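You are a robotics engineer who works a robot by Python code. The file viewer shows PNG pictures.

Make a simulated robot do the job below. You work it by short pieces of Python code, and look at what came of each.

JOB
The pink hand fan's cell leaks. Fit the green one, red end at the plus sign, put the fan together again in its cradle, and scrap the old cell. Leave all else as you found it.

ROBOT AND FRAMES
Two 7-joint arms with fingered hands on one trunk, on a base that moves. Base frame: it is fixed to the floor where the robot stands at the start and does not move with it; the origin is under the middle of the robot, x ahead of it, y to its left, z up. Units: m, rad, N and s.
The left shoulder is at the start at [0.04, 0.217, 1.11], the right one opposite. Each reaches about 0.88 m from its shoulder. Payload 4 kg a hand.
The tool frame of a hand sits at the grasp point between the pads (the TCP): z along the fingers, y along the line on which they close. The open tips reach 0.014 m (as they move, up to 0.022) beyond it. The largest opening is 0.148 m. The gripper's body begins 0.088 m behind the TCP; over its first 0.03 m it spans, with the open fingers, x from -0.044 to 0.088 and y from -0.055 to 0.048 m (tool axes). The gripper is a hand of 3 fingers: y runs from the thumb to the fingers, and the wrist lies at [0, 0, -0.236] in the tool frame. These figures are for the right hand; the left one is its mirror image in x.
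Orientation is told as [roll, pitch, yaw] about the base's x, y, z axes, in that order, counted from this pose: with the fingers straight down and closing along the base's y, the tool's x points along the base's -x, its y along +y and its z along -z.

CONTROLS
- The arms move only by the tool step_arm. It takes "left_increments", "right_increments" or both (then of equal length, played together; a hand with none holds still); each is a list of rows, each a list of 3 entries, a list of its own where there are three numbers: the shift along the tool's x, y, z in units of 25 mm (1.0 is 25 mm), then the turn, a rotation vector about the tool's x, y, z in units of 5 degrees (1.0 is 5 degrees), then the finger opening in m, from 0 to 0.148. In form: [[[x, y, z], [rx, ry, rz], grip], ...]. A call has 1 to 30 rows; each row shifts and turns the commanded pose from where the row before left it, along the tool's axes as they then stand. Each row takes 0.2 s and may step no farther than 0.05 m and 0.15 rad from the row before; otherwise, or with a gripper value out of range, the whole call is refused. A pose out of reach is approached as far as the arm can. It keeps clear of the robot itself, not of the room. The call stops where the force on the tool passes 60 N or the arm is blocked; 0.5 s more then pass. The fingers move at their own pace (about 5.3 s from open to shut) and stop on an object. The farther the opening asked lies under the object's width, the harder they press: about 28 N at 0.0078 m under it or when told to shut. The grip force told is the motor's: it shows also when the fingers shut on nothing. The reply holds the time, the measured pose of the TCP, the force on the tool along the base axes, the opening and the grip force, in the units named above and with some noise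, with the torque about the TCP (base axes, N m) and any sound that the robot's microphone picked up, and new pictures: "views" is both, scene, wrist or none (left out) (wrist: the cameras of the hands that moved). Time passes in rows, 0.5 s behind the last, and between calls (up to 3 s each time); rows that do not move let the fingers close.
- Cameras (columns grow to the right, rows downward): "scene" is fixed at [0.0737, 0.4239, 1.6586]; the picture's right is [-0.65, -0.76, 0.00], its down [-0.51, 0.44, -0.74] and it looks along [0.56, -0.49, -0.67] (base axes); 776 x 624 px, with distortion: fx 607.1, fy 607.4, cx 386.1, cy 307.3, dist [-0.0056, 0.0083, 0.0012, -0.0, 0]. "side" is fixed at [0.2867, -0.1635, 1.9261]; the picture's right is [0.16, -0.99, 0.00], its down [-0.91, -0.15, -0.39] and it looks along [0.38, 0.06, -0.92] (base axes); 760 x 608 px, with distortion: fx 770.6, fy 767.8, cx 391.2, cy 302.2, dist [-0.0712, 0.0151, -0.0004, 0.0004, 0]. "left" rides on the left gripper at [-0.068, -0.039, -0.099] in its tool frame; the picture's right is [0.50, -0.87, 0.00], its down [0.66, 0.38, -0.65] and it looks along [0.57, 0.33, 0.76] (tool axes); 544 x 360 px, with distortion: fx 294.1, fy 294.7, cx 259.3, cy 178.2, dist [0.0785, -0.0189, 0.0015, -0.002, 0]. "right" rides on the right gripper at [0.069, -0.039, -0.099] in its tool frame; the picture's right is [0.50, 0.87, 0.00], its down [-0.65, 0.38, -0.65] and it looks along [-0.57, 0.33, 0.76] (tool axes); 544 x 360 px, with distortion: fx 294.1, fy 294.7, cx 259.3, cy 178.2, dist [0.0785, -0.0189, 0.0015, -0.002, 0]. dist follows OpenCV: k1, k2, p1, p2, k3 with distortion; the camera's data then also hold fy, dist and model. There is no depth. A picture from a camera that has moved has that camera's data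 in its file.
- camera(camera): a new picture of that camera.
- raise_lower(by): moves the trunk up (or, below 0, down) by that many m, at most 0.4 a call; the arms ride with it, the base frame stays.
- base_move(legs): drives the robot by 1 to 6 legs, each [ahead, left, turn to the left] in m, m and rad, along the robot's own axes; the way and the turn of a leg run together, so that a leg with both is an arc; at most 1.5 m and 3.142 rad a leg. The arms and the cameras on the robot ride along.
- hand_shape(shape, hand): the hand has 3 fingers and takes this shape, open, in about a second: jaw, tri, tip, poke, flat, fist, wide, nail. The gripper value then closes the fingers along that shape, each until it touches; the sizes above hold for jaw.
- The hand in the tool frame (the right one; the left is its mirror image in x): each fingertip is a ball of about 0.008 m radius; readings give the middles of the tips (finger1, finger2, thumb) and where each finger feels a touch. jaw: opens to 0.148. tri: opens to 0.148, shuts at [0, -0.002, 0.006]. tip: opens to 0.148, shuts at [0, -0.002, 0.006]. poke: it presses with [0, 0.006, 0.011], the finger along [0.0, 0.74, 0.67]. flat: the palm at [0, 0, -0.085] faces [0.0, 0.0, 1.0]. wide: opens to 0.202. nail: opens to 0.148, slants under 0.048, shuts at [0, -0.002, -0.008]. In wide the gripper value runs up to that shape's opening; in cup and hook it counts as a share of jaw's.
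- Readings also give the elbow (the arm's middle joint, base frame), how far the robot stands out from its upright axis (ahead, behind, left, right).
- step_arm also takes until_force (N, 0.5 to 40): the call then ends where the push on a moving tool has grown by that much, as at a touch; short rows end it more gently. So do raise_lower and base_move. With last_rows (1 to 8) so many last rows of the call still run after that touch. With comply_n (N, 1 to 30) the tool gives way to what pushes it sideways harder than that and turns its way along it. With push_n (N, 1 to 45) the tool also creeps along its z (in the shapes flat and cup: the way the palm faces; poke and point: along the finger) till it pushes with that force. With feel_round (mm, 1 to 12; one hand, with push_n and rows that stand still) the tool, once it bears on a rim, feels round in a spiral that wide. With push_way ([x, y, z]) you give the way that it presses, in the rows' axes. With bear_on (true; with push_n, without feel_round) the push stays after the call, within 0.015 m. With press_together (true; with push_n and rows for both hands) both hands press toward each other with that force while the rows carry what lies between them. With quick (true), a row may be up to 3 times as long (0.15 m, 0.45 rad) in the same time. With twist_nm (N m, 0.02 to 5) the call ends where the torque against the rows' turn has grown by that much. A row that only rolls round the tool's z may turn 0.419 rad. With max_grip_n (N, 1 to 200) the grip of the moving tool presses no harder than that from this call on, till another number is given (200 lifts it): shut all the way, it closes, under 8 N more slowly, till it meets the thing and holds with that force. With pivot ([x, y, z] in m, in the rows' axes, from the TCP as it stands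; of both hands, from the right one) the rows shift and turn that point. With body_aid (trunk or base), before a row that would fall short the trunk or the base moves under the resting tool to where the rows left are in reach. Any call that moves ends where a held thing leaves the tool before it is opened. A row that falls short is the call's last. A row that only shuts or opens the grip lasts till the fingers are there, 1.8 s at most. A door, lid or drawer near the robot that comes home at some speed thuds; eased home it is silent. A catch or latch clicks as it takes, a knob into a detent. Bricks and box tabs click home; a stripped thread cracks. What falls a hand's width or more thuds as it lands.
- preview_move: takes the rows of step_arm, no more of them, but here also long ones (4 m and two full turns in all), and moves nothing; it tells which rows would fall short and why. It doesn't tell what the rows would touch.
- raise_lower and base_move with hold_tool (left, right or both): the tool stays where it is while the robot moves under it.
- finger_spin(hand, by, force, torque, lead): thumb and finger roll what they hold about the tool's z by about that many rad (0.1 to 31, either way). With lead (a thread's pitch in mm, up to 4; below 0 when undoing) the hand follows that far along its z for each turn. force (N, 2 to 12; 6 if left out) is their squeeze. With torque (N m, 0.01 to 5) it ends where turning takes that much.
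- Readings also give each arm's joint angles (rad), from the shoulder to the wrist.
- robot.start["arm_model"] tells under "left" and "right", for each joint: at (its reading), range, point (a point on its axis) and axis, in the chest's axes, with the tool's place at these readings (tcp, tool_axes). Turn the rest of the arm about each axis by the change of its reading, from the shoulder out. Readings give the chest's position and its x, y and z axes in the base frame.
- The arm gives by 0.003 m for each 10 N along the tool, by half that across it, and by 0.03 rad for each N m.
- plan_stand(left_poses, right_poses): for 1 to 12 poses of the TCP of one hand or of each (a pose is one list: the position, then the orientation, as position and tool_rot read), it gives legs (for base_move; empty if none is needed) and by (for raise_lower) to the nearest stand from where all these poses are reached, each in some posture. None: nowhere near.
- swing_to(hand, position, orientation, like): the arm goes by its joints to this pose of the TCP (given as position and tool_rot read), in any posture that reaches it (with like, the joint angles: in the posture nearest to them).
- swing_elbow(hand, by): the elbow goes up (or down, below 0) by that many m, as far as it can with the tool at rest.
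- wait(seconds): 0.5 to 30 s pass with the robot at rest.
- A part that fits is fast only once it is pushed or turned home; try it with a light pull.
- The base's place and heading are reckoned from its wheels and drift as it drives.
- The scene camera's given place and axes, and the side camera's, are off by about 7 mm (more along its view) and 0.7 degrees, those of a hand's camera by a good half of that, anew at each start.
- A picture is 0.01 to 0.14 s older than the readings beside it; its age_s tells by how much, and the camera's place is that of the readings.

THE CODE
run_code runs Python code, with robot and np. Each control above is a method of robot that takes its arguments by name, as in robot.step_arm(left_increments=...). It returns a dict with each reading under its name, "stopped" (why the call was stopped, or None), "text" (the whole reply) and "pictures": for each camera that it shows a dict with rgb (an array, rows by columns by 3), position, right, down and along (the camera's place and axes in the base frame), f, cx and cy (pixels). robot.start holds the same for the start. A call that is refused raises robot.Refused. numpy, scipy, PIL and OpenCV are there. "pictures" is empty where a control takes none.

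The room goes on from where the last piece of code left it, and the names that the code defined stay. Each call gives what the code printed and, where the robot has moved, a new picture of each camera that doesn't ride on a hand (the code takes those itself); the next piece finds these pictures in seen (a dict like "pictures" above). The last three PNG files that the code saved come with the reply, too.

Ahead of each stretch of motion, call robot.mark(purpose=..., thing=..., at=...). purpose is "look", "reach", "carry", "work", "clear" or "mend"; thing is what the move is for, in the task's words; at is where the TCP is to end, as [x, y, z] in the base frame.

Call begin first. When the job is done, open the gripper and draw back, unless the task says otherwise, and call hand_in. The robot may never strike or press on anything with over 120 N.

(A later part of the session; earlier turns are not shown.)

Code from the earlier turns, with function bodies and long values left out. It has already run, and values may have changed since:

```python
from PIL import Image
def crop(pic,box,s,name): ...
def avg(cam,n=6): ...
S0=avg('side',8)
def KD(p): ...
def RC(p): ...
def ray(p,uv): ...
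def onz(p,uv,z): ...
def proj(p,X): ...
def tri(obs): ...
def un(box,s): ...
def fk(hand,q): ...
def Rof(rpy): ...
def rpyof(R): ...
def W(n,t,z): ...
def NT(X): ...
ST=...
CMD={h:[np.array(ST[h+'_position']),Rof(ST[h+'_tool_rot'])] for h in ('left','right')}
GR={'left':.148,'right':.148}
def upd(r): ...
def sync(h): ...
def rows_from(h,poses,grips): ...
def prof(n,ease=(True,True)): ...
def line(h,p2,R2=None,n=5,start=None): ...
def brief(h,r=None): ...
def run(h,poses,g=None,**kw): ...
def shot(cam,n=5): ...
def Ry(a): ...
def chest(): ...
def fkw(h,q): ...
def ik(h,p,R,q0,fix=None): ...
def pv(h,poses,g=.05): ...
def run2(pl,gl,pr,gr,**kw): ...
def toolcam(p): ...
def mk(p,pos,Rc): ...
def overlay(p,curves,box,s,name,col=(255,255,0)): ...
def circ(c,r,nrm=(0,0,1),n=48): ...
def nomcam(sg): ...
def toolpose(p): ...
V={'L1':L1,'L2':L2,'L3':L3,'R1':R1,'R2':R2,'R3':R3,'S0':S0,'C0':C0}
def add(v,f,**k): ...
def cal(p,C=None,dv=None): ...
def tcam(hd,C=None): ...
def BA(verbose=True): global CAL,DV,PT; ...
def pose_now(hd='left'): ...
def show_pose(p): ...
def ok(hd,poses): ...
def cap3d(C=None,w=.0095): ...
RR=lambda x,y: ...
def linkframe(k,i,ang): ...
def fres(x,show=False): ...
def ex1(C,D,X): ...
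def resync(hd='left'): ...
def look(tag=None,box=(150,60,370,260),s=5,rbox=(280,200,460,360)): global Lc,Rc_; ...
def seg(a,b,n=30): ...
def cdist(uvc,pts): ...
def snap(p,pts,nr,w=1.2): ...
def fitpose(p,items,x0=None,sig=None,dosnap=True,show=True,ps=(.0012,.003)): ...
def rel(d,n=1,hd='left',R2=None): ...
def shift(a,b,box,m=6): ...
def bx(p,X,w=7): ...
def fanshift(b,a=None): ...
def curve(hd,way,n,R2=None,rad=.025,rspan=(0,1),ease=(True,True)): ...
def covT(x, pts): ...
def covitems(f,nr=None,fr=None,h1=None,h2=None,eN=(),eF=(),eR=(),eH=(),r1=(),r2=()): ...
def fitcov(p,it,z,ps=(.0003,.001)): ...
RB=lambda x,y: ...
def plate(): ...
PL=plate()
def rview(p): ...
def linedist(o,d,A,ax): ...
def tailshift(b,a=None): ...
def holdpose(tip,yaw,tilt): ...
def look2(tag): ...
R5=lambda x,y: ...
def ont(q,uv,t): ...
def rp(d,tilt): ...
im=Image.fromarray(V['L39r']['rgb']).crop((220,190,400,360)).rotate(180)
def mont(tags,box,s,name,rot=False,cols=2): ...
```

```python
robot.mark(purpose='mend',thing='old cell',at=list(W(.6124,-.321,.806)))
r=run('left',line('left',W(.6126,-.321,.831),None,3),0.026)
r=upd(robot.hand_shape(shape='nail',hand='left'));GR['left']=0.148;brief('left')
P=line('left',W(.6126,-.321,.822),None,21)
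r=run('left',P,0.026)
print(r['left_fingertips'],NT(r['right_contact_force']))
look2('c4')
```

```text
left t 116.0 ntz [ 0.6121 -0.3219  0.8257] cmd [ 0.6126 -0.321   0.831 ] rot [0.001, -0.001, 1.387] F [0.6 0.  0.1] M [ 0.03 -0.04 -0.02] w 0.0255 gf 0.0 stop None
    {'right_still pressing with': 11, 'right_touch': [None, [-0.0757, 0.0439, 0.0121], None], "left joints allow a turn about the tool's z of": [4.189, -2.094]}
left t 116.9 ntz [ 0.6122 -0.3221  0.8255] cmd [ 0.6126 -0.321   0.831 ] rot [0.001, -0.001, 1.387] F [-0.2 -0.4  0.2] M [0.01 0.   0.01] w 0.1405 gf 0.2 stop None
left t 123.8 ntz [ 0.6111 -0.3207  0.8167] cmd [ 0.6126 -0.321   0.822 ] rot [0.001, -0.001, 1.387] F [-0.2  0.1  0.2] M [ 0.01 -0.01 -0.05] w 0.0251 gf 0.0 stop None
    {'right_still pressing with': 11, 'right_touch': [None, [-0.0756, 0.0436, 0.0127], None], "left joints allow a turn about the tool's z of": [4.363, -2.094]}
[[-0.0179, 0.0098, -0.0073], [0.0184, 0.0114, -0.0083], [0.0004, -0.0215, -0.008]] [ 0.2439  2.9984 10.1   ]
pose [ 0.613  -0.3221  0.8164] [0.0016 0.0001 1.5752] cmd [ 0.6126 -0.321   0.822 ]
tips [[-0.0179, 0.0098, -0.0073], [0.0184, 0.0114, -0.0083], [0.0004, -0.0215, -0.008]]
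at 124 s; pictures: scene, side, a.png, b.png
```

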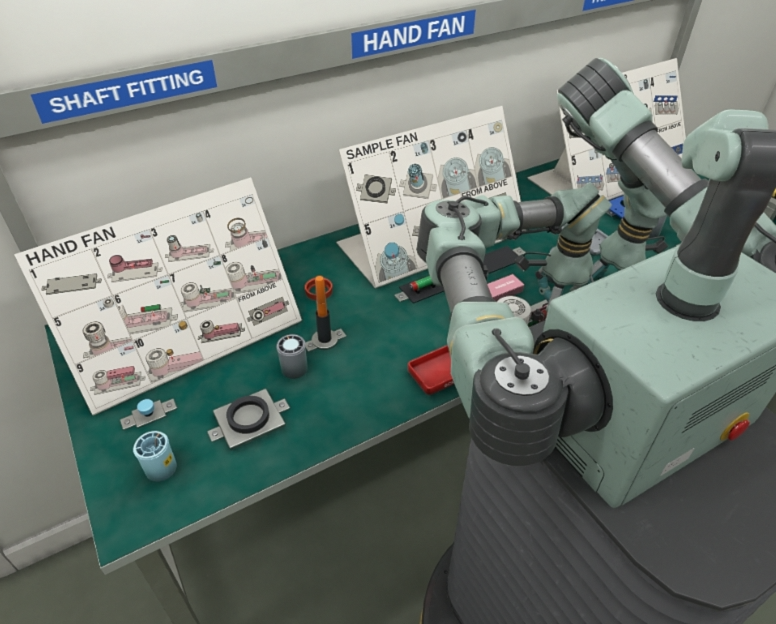

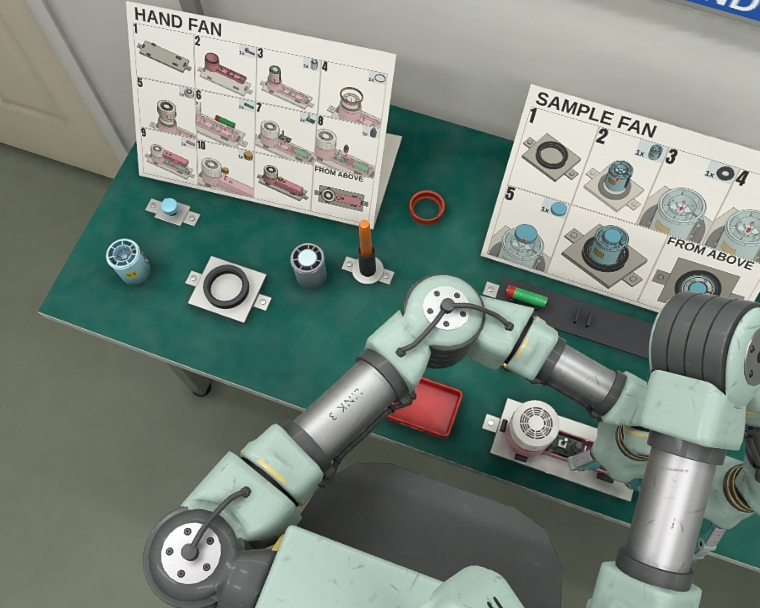

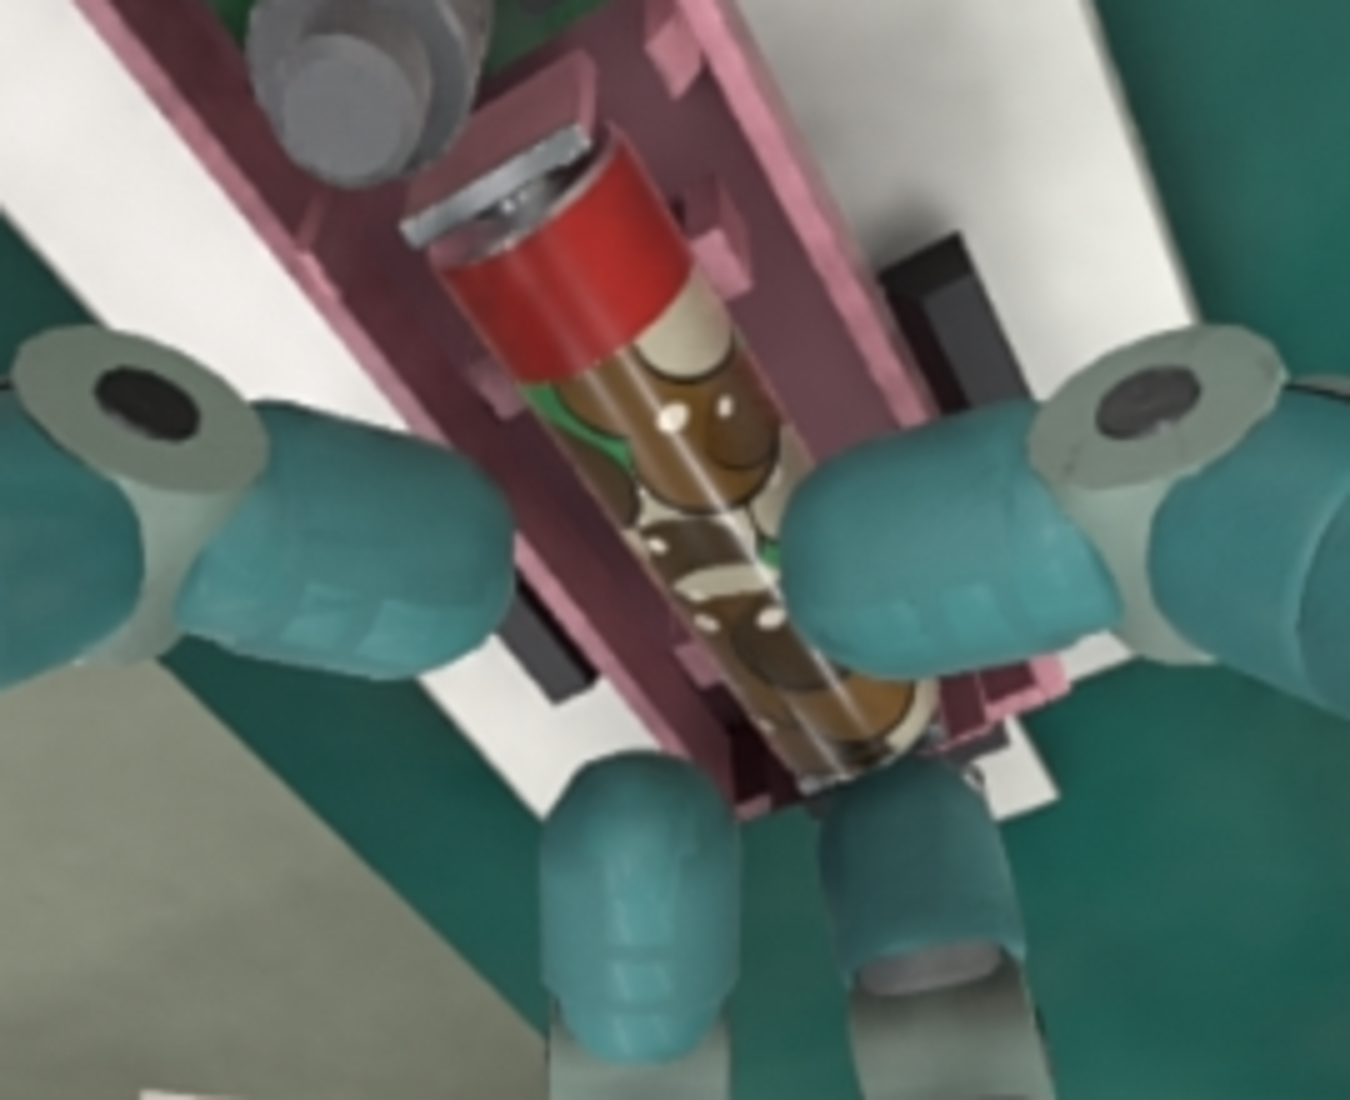

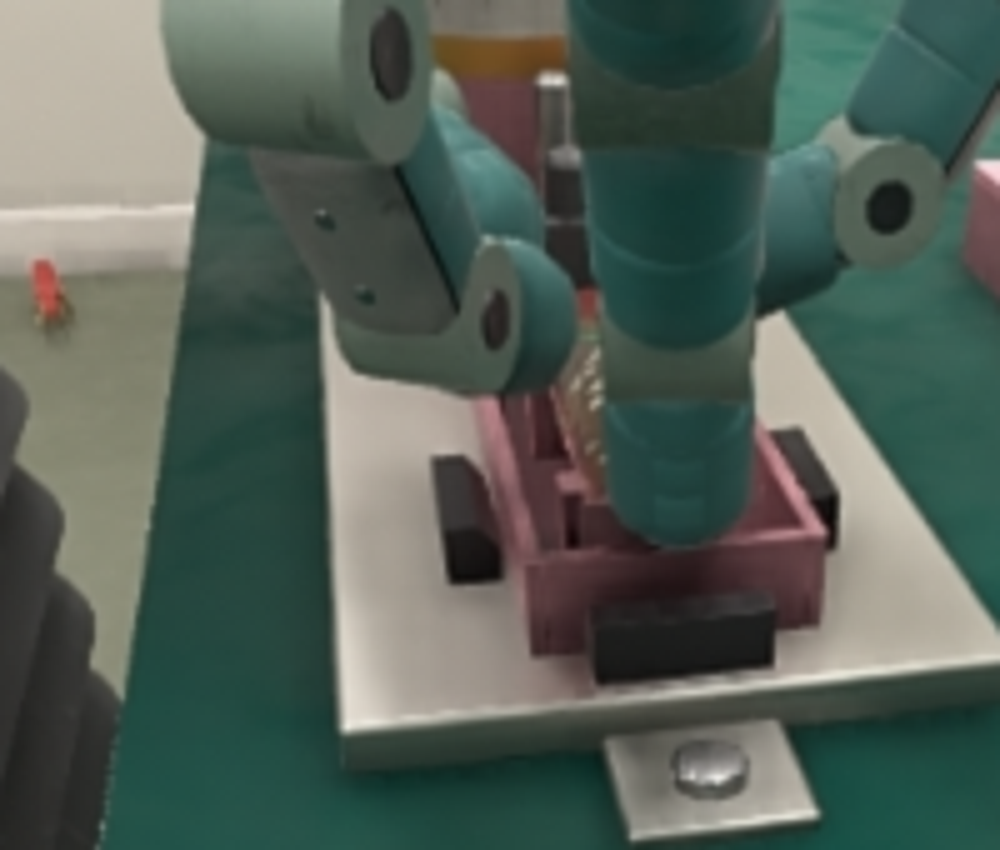

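```python
CMD['left'][0]=W(.6124,-.3213,.8166)
print({k:(NT(v) if np.shape(v)==(3,) else v) for k,v in PT.items()})
```

```text
{'board_r': array([ 0.8866, -0.4671,  0.7777]), 'button': array([ 0.6175, -0.2732,  0.8226]), 'earL_f': array([ 0.6282, -0.1364,  0.7808]), 'earL_n': array([ 0.6043, -0.1366,  0.7809]), 'earR_f': array([ 0.6291, -0.3957,  0.781 ]), 'earR_n': array([ 0.6062, -0.3957,  0.781 ]), 'head': array([ 0.6171, -0.2039,  0.8632]), 'knob': array([ 0.6172, -0.2535,  0.8345]), 'lid_fr': array([ 0.6379, -0.3615,  0.82  ]), 'lid_nl': array([ 0.598 , -0.2377,  0.8206]), 'lid_nr': array([ 0.5981, -0.362 ,  0.8202]), 'mat_nl': array([ 0.7965, -0.0927,  0.78  ]), 'matearR_f': array([ 0.8403, -0.4143,  0.7808]), 'matearR_n': array([ 0.817 , -0.4158,  0.7807]), 'matear_f': array([ 0.8375, -0.0698,  0.7809]), 'matear_n': array([ 0.8143, -0.0703,  0.7808]), 'motor': array([ 0.7153, -0.4199,  0.8458]), 'plate_fl': array([ 0.6611, -0.1585,  0.7855]), 'plate_fr': array([ 0.6622, -0.3727,  0.786 ]), 'plate_nl': array([ 0.5719, -0.1591,  0.7857]), 'plate_nr': array([ 0.5734, -0.3736,  0.7859])}
at 124 s; pictures: none, as the robot has not moved
```

```python
p=V['c4'];B5=un((130,40),5)
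print(PL.keys())
fitpose(p,[([PT['plate_fr']],[B5(1058,797)]),(PL['F'],[B5(1098,20),B5(1135,130),B5(1178,250)]),(PL['N'],[B5(20,222),B5(90,312),B5(440,698),B5(530,805)])])
q=cal(p,dv=p['dv'])
def cylsil(q,a,b,r):
    a=np.array(a);b=np.array(b);u=(b-a)/np.linalg.norm(b-a);v=q['position']-a;v-=u*(v@u);d=np.linalg.norm(v);v/=d;w=np.cross(u,v);c=r/d;s=np.sqrt(1-c*c)
    return [seg(a+r*(c*v+k*s*w),b+r*(c*v+k*s*w)) for k in (1,-1)]+[circ(a,r,u),circ(b,r,u)]
def rect(n0,n1,t0,t1,z): return np.vstack([seg(W(n0,t0,z),W(n1,t0,z),8),seg(W(n1,t0,z),W(n1,t1,z),8),seg(W(n1,t1,z),W(n0,t1,z),8),seg(W(n0,t1,z),W(n0,t0,z),8)])
A=.6177
cv=cylsil(q,W(A,-.2905,.802),W(A,-.3535,.802),.009)+[rect(A-.018,A+.018,-.24,-.36,.8015),rect(A-.02,A+.02,-.24,-.362,.8015)]
for tt in (-.304,-.340):
    for k in (1,-1): cv.append(rect(A+k*.0093,A+k*.0125,tt-.003,tt+.003,.8005))
tp,Rp=p['vis']
for f in p['st']['left_fingertips']:
    c=tp+Rp@np.array(f);cv.append(circ(c,.0087,c-q['position']));print(NT(c))
overlay(q,cv,(130,40,400,260),5,'a.png')
```

```text
dict_keys(['N', 'F', 'R'])
res px [60.5 -0.6  0.3 -0.2 -0.7 -0.2  0.7 -0.2 -0.4]
vis pose [ 0.6118 -0.2877  0.8154] [ 0.0039 -0.0031  1.5861] dv [ 0.0048  0.0342 -0.0009 -0.0016 -0.0045  0.0106]
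[ 0.6018 -0.2699  0.8228]
[ 0.6007 -0.3063  0.8237]
[ 0.6334 -0.2878  0.8233]
at 124 s; pictures: a.png
```

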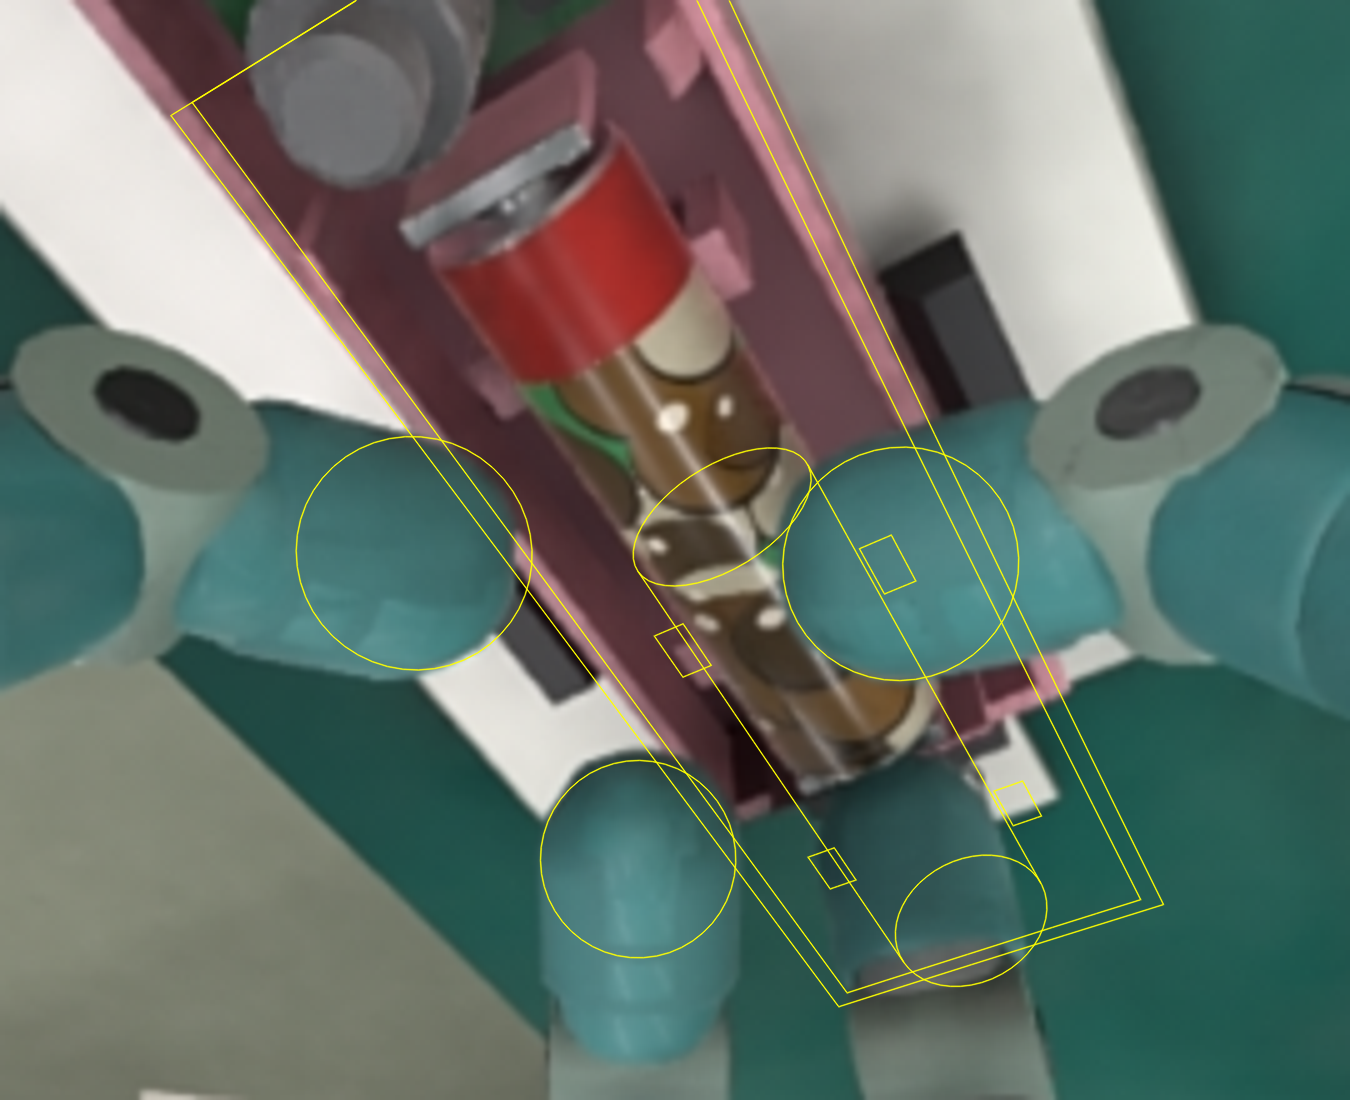

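```python
fitpose(p,[([PT['earR_f']],[B5(1058,797)]),(PL['F'],[B5(1098,20),B5(1135,130),B5(1178,250)]),(PL['N'],[B5(20,222),B5(90,312),B5(440,698),B5(530,805)])])
def bayov(p,name='a.png',A=.6177,dt=0.,box=(130,40,400,260),s=5,tips=True):
    q=cal(p,dv=p['dv'])
    cv=cylsil(q,W(A,-.2905+dt,.802),W(A,-.3535+dt,.802),.009)+[rect(A-.018,A+.018,-.24+dt,-.36+dt,.8015),rect(A-.02,A+.02,-.24+dt,-.362+dt,.8015)]
    for tt in (-.304,-.340):
        for k in (1,-1): cv.append(rect(A+k*.0093,A+k*.0125,tt-.003+dt,tt+.003+dt,.8005))
    tp,Rp=p['vis']
    if tips:
        for f in p['st']['left_fingertips']:
            c=tp+Rp@np.array(f);cv.append(circ(c,.0087,c-q['position']));print(NT(c))
    overlay(q,cv,box,s,name)
bayov(p)
```

```text
res px [-0.3  0.1  0.2  0.  -0.2 -0.9  0.2  0.3  0.3]
vis pose [ 0.6118 -0.3214  0.8154] [ 0.002  -0.0032  1.5758] dv [-0.0011  0.0006 -0.0008 -0.0027  0.0011  0.0018]
[ 0.6019 -0.3035  0.8227]
[ 0.6005 -0.3398  0.8236]
[ 0.6333 -0.3217  0.8233]
at 124 s; pictures: a.png
```

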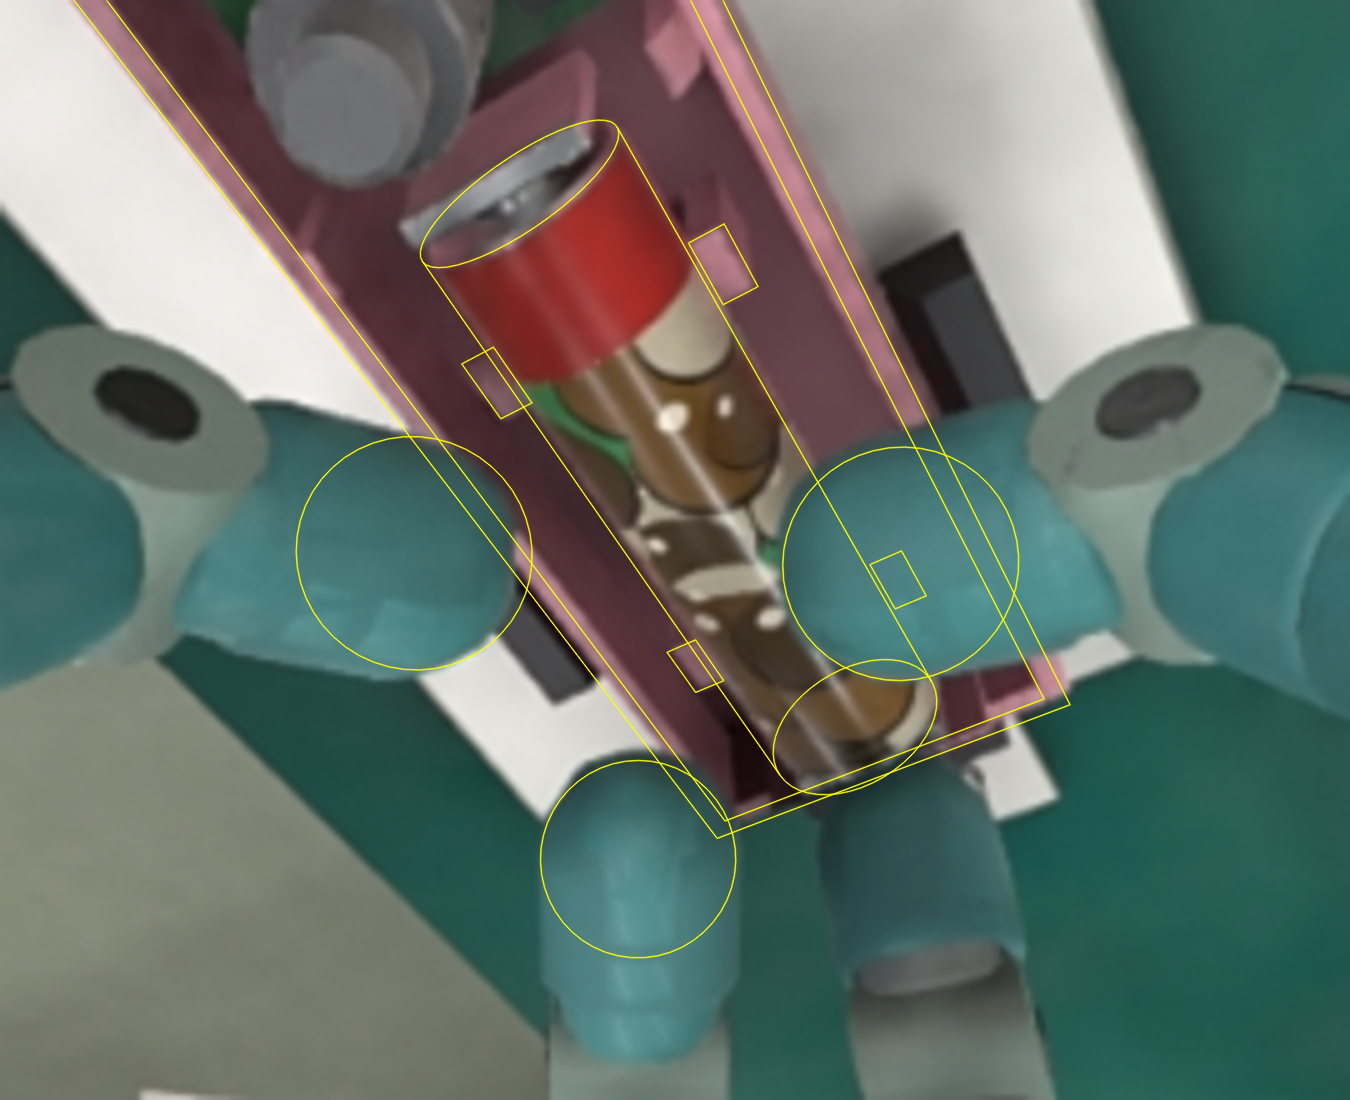

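```python
robot.mark(purpose='reach',thing='old cell',at=list(W(.6128,-.3213,.800)))
pr=ok('right',rel((0,.006,-.001),7,'right'))
pl=ok('left',line('left',W(.6130,-.3213,.7935),None,7))
r=run2(pl,.026,pr,.148)
print(r['left_fingertips'],r['right_fingertips'])
look2('c5')
```

```text
left t 125.8 ntz [ 0.6116 -0.3221  0.7999] cmd [ 0.613  -0.3213  0.7935] rot [0.001, 0.003, 1.388] F [ 0.5  1.5 15.8] M [-0.01  0.06  0.03] w 0.0275 gf 0.0 stop None
right t 125.8 ntz [ 0.6028 -0.4399  0.8077] cmd [ 0.6033 -0.4385  0.8135] rot [0.071, -0.133, 0.656] F [-0.7 -2.5 14.3] M [ 1.19 -0.24  0.  ] w 0.1481 gf 0.0 stop None
    {'left_touch': [[-0.0157, 0.0117, -0.0014], [0.0157, 0.0109, -0.0018], [0.0004, -0.0218, -0.0025]], 'right_touch': [None, [-0.0736, 0.0427, 0.0132], None], "left joints allow a turn about the tool's z of": [4.363, -2.094], "right joints allow a turn about the tool's z of": [2.967, -1.571]}
[[-0.0173, 0.0103, -0.0096], [0.018, 0.0106, -0.0089], [0.0011, -0.021, -0.0095]] [[0.0709, 0.0408, 0.0063], [-0.0687, 0.0386, 0.0069], [0.0003, -0.0818, 0.0059]]
pose [ 0.6109 -0.3208  0.7992] [0.0008 0.0019 1.5756] cmd [ 0.613  -0.3213  0.7935]
tips [[-0.0173, 0.0103, -0.0096], [0.018, 0.0106, -0.0089], [0.0011, -0.021, -0.0095]]
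at 126 s; pictures: scene, side, a.png, b.png
```

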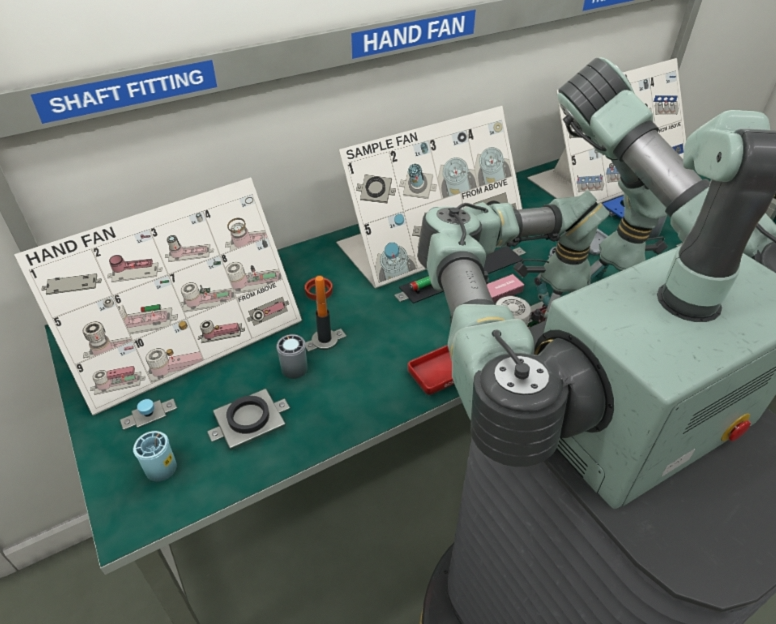

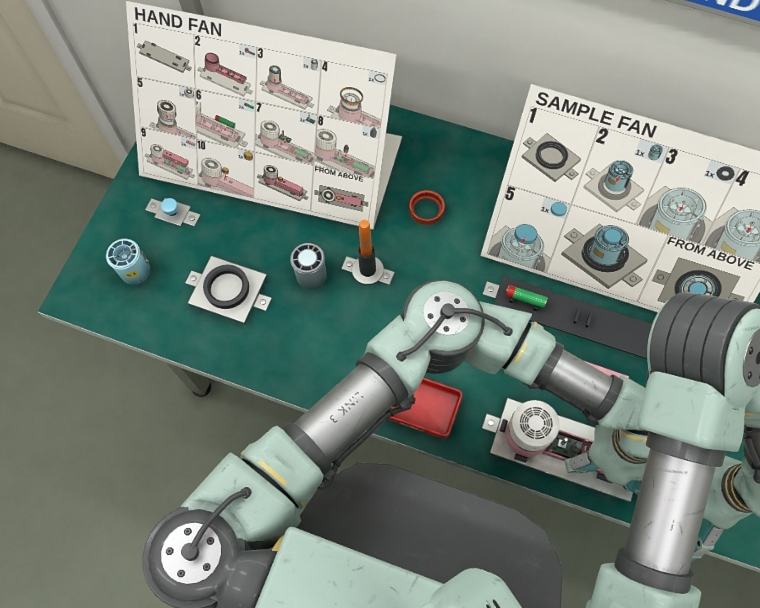

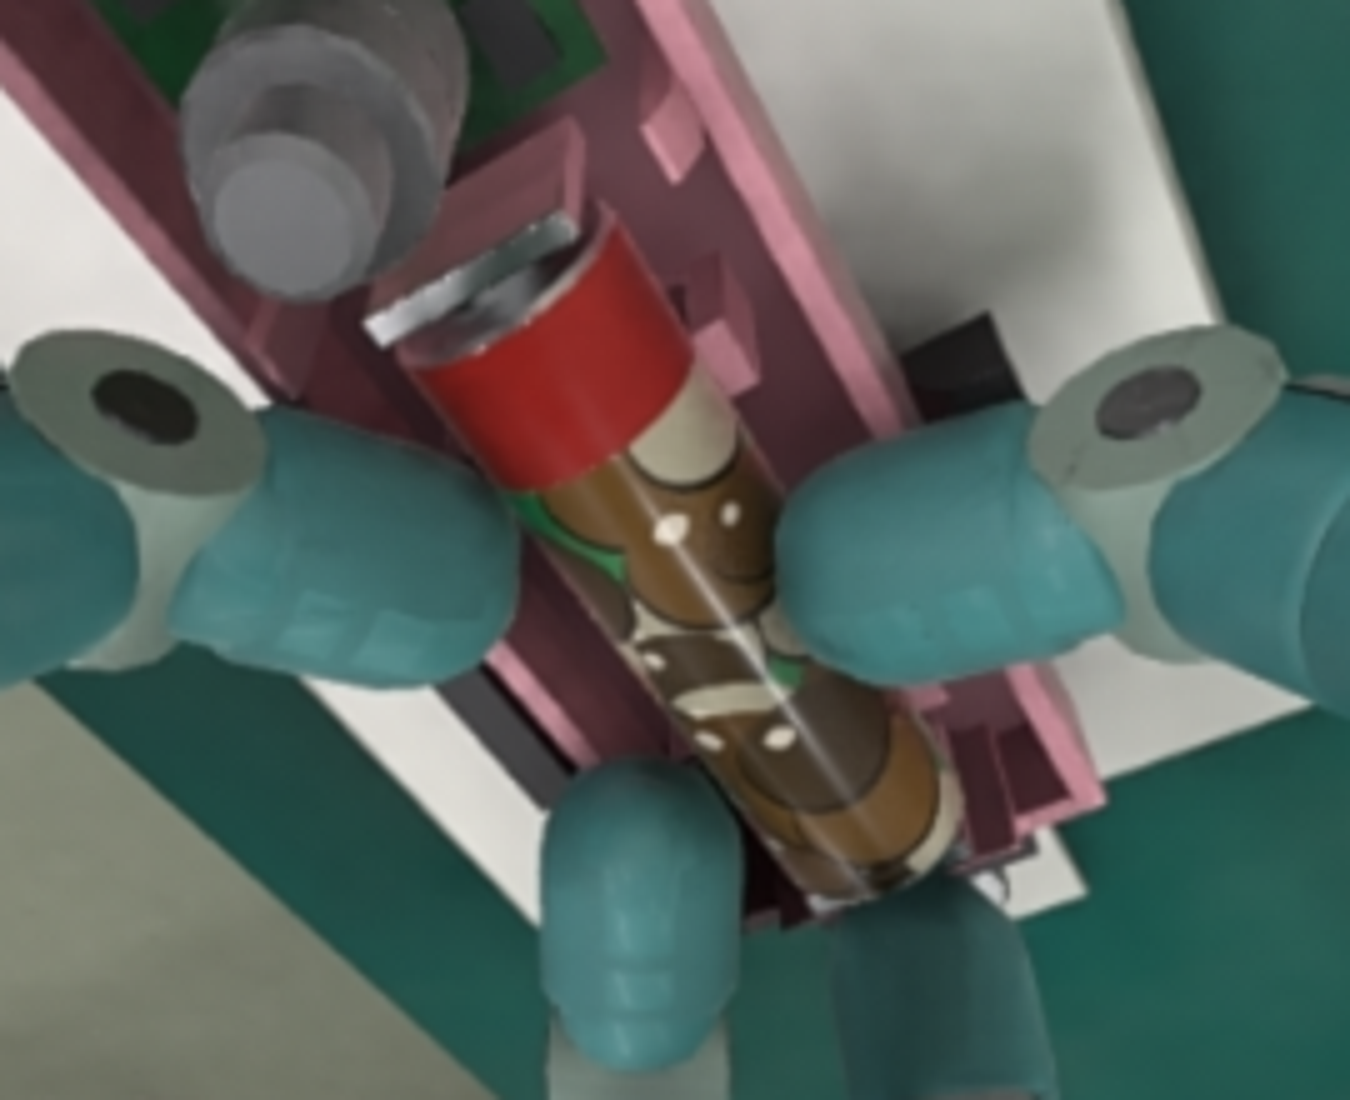

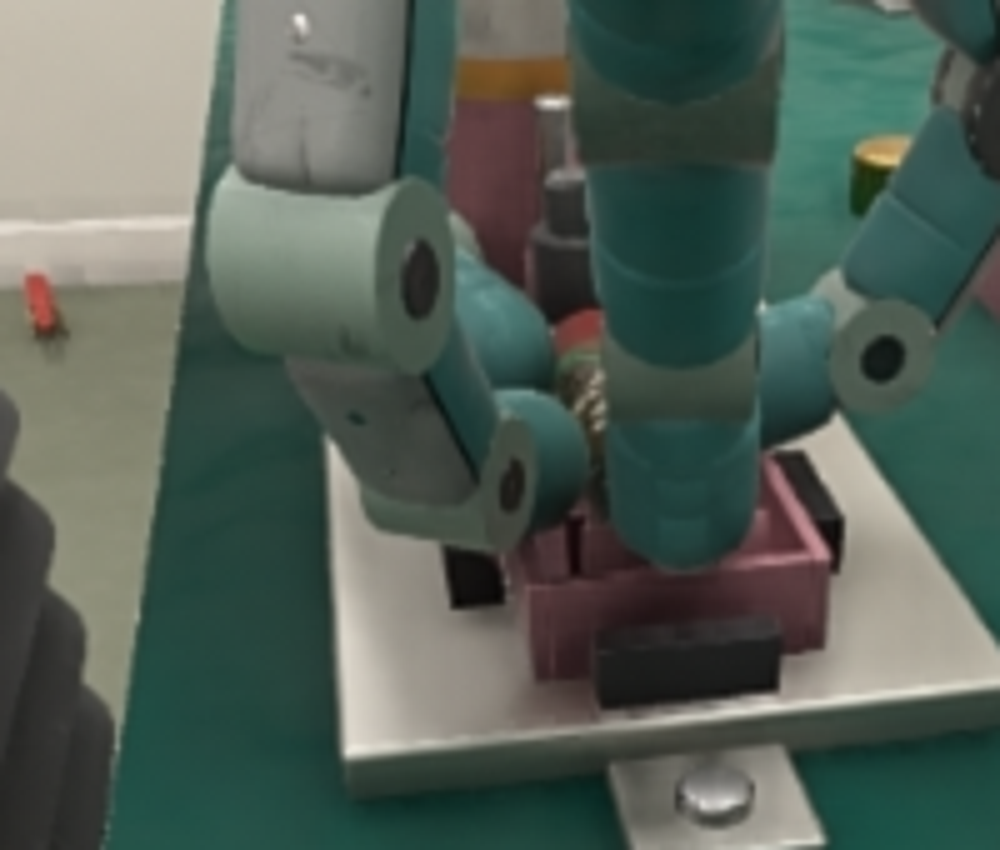

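```python
robot.mark(purpose='work',thing='old cell',at=list(W(.6128,-.3213,.797)))
pr=ok('right',rel((0,.006,0),4,'right'))
pl=ok('left',line('left',W(.6132,-.3213,.784),None,4))
r=run2(pl,.026,pr,.148)
print(r['left_fingertips'],r['right_fingertips'])
r=run('left',line('left',W(.6132,-.3213,.7815),None,8),0.0,max_grip_n=18)
print(r['left_fingertips'],r['right_fingertips'],NT(r['right_contact_force']))
look2('c6')
```

```text
left t 127.2 ntz [ 0.6116 -0.3225  0.7998] cmd [ 0.6132 -0.3213  0.784 ] rot [-0.004, 0.006, 1.388] F [-0.7  5.2 37.9] M [0.02 0.05 0.04] w 0.0272 gf 0.1 stop None
right t 127.2 ntz [ 0.6031 -0.4379  0.8096] cmd [ 0.6033 -0.4325  0.8135] rot [0.069, -0.136, 0.652] F [  0.6 -11.5  18.7] M [ 1.41 -0.27 -0.16] w 0.1479 gf 0.0 stop None
    {'left_touch': [[-0.0159, 0.0109, -0.0019], [0.0149, 0.0113, -0.0023], [-0.0005, -0.0221, -0.0019]], 'right_touch': [None, [-0.0704, 0.042, 0.0145], None], "left joints allow a turn about the tool's z of": [4.363, -2.094], "right joints allow a turn about the tool's z of": [3.665, -1.571]}
[[-0.0174, 0.0102, -0.0094], [0.0168, 0.0109, -0.0093], [0.0011, -0.021, -0.0095]] [[0.0709, 0.0408, 0.0063], [-0.0662, 0.0376, 0.0072], [0.0003, -0.0818, 0.0059]]
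left t 130.4 ntz [ 0.6143 -0.3225  0.7969] cmd [ 0.6132 -0.3213  0.7815] rot [-0.013, 0.006, 1.391] F [ 1.2  8.2 36.3] M [-0.04 -0.3   0.1 ] w 0.0253 gf 17.9 stop None
    {'left_touch': [[-0.0084, 0.0082, -0.0064], [0.0084, 0.0077, -0.0055], [0.0002, -0.0179, -0.0043]], 'right_touch': [None, [-0.0724, 0.0446, 0.013], None], "left joints allow a turn about the tool's z of": [4.363, -2.094]}
[[-0.0081, 0.0116, -0.0131], [0.0105, 0.0108, -0.013], [-0.0007, -0.0194, -0.0117]] [[0.0709, 0.0408, 0.0063], [-0.0693, 0.0398, 0.0067], [0.0003, -0.0818, 0.0059]] [ -1.1362 -18.6408  13.2   ]
pose [ 0.6135 -0.3211  0.7964] [-0.0148  0.0053  1.5804] cmd [ 0.6132 -0.3213  0.7815]
tips [[-0.0081, 0.0116, -0.0131], [0.0105, 0.0108, -0.013], [-0.0007, -0.0194, -0.0117]]
at 130 s; pictures: scene, side, a.png, b.png
```

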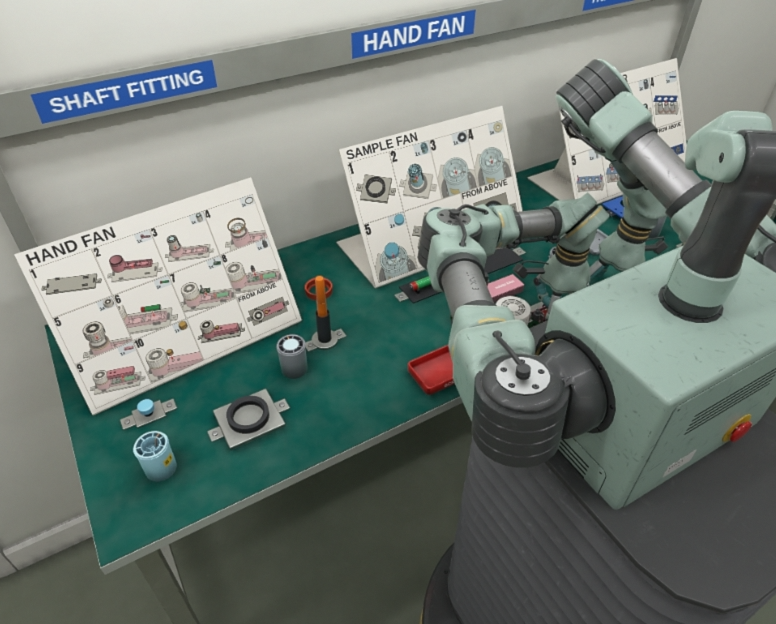

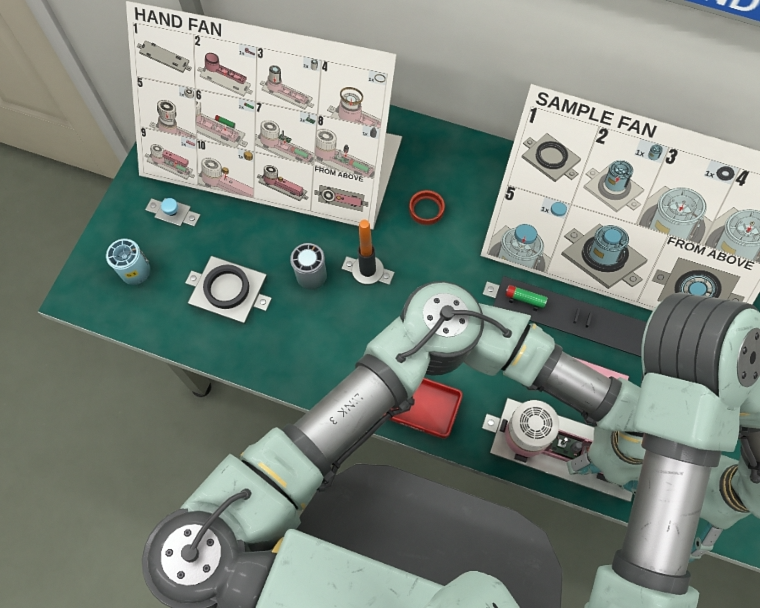

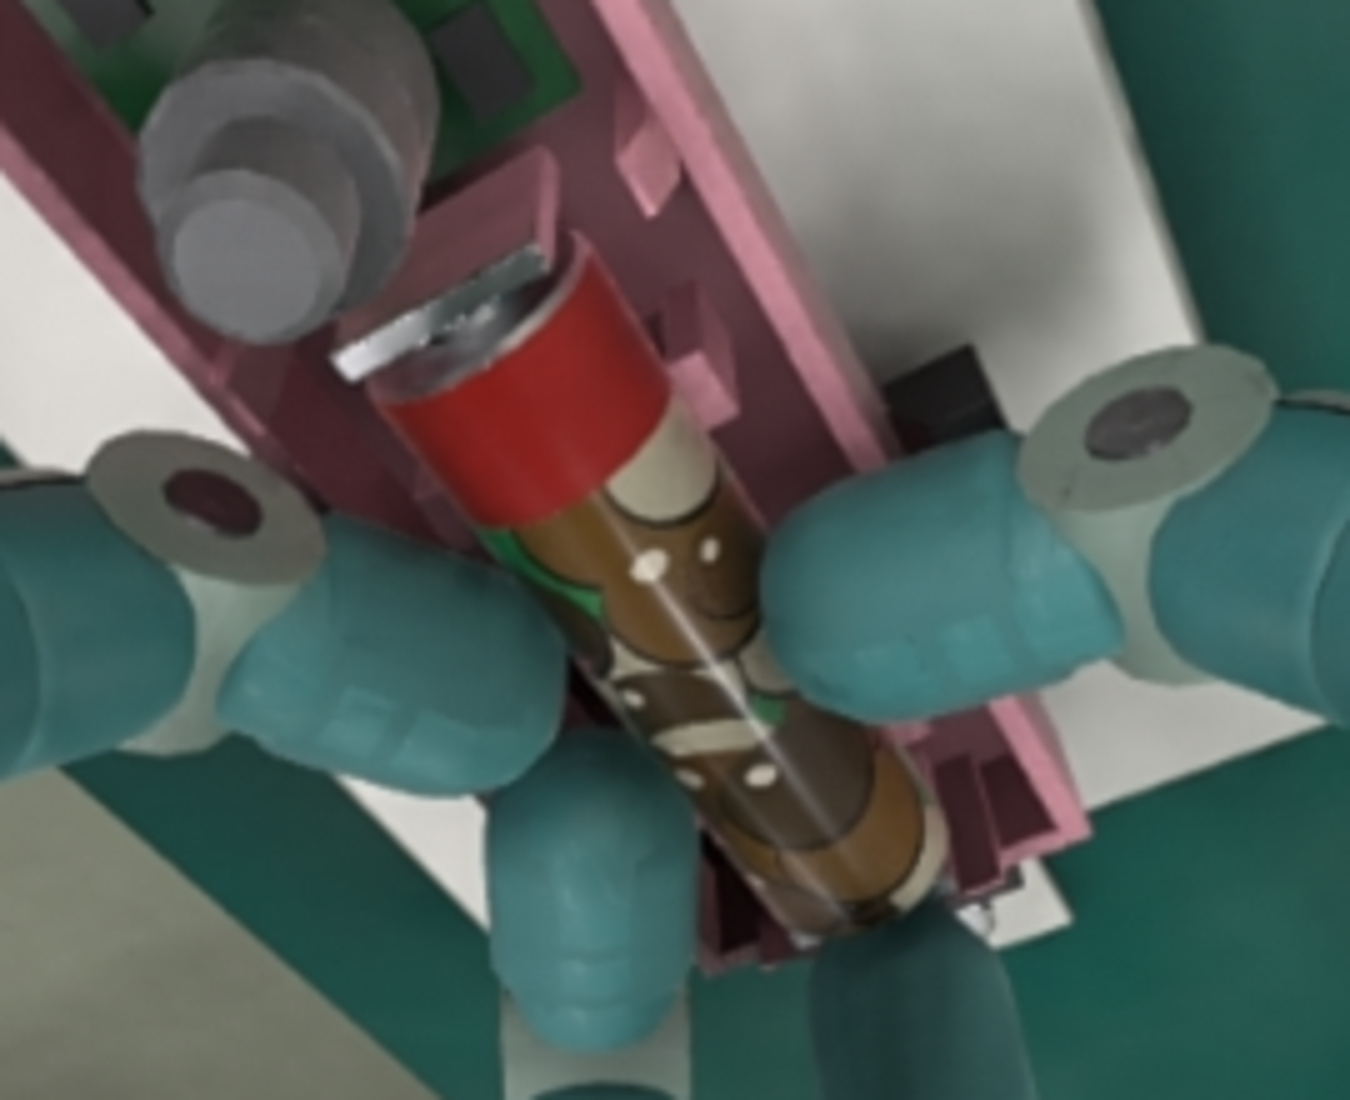

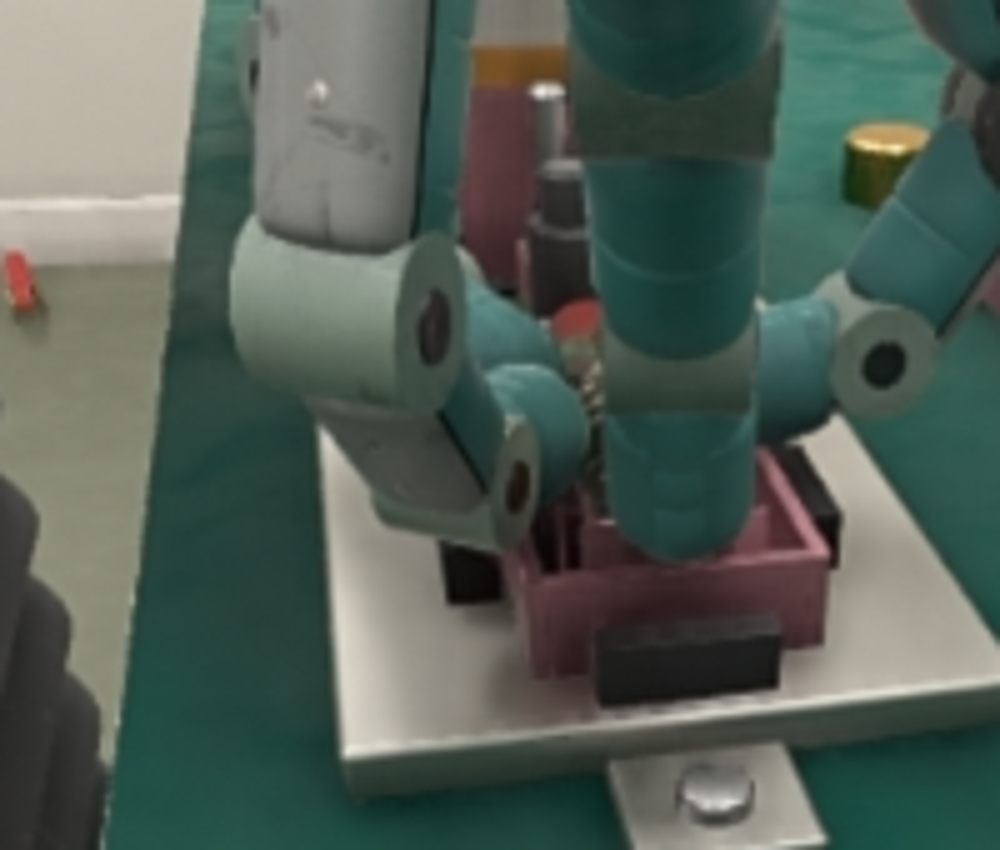

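```python
print(ST['text'])
F=NT(ST['right_contact_force']);M=NT(ST['right_moment']);print(F,M)
tp,Rr=pose_now('right');rt=NT(Rr@np.array(ST['right_touch'][1]));print('tip rel',rt,'M if all at tip',np.cross(rt,F))
Sc=shot('scene',5);S=shot('side',5)
crop(Sc,(500,140,700,310),6,'a.png');crop(S,(560,300,760,540),5,'b.png');crop(Rc_,(0,0,544,360),2.5,'c.png')
```

```text
time: 130.4
left_position: [0.5432, -0.4316, 0.7969]
left_tool_rot: [-0.013, 0.006, 1.391]
left_contact_force: [2.7, 7.8, 36.3]
left_moment: [-0.1, -0.29, 0.1]
left_grip_width: 0.0253
left_grasp_force: 17.9
left_shape: nail
left_fingertips: [[-0.0081, 0.0116, -0.0131], [0.0105, 0.0108, -0.013], [-0.0007, -0.0194, -0.0117]]
left_touch: [[-0.0084, 0.0082, -0.0064], [0.0084, 0.0077, -0.0055], [0.0002, -0.0179, -0.0043]]
left_joint angles: [1.468, -0.309, -1.719, 1.417, -2.196, 1.724, 1.22]
left_elbow: [0.6069, -0.1595, 1.0721]
right_position: [0.508, -0.546, 0.8073]
right_tool_rot: [0.064, -0.124, 0.648]
right_contact_force: [-4.6, -18.1, 13.2]
right_moment: [1.06, -0.38, -0.23]
right_grip_width: 0.1479
right_grasp_force: 0.0
right_shape: jaw
right_fingertips: [[0.0709, 0.0408, 0.0063], [-0.0693, 0.0398, 0.0067], [0.0003, -0.0818, 0.0059]]
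right_touch: [-, [-0.0724, 0.0446, 0.013], -]
right_joint angles: [2.042, -0.173, 2.424, 2.26, 1.374, 0.981, -1.431]
right_elbow: [0.5562, -0.4034, 1.2572]
left joints allow a turn about the tool's z of: [4.363, -2.094]
trunk travel left (down, up): [-0.281, 0.225]
robot x, y, heading: [0.2203, -0.1629, -0.186]
stands out: [0.447, 0.276, 0.285, 0.442]
chest position: [0.2234, -0.1663, 1.1099]
chest axes: [[0.9828, -0.1846, -0.0006], [0.1846, 0.9828, 0.0011], [0.0004, -0.0012, 1.0]]
[ -1.1362 -18.6408  13.2   ] [ 1.1123 -0.1752 -0.23  ]
tip rel [ 0.0153  0.0846 -0.0013] M if all at tip [ 1.0935 -0.2005 -0.189 ]
at 130 s; pictures: a.png, b.png, c.png
```

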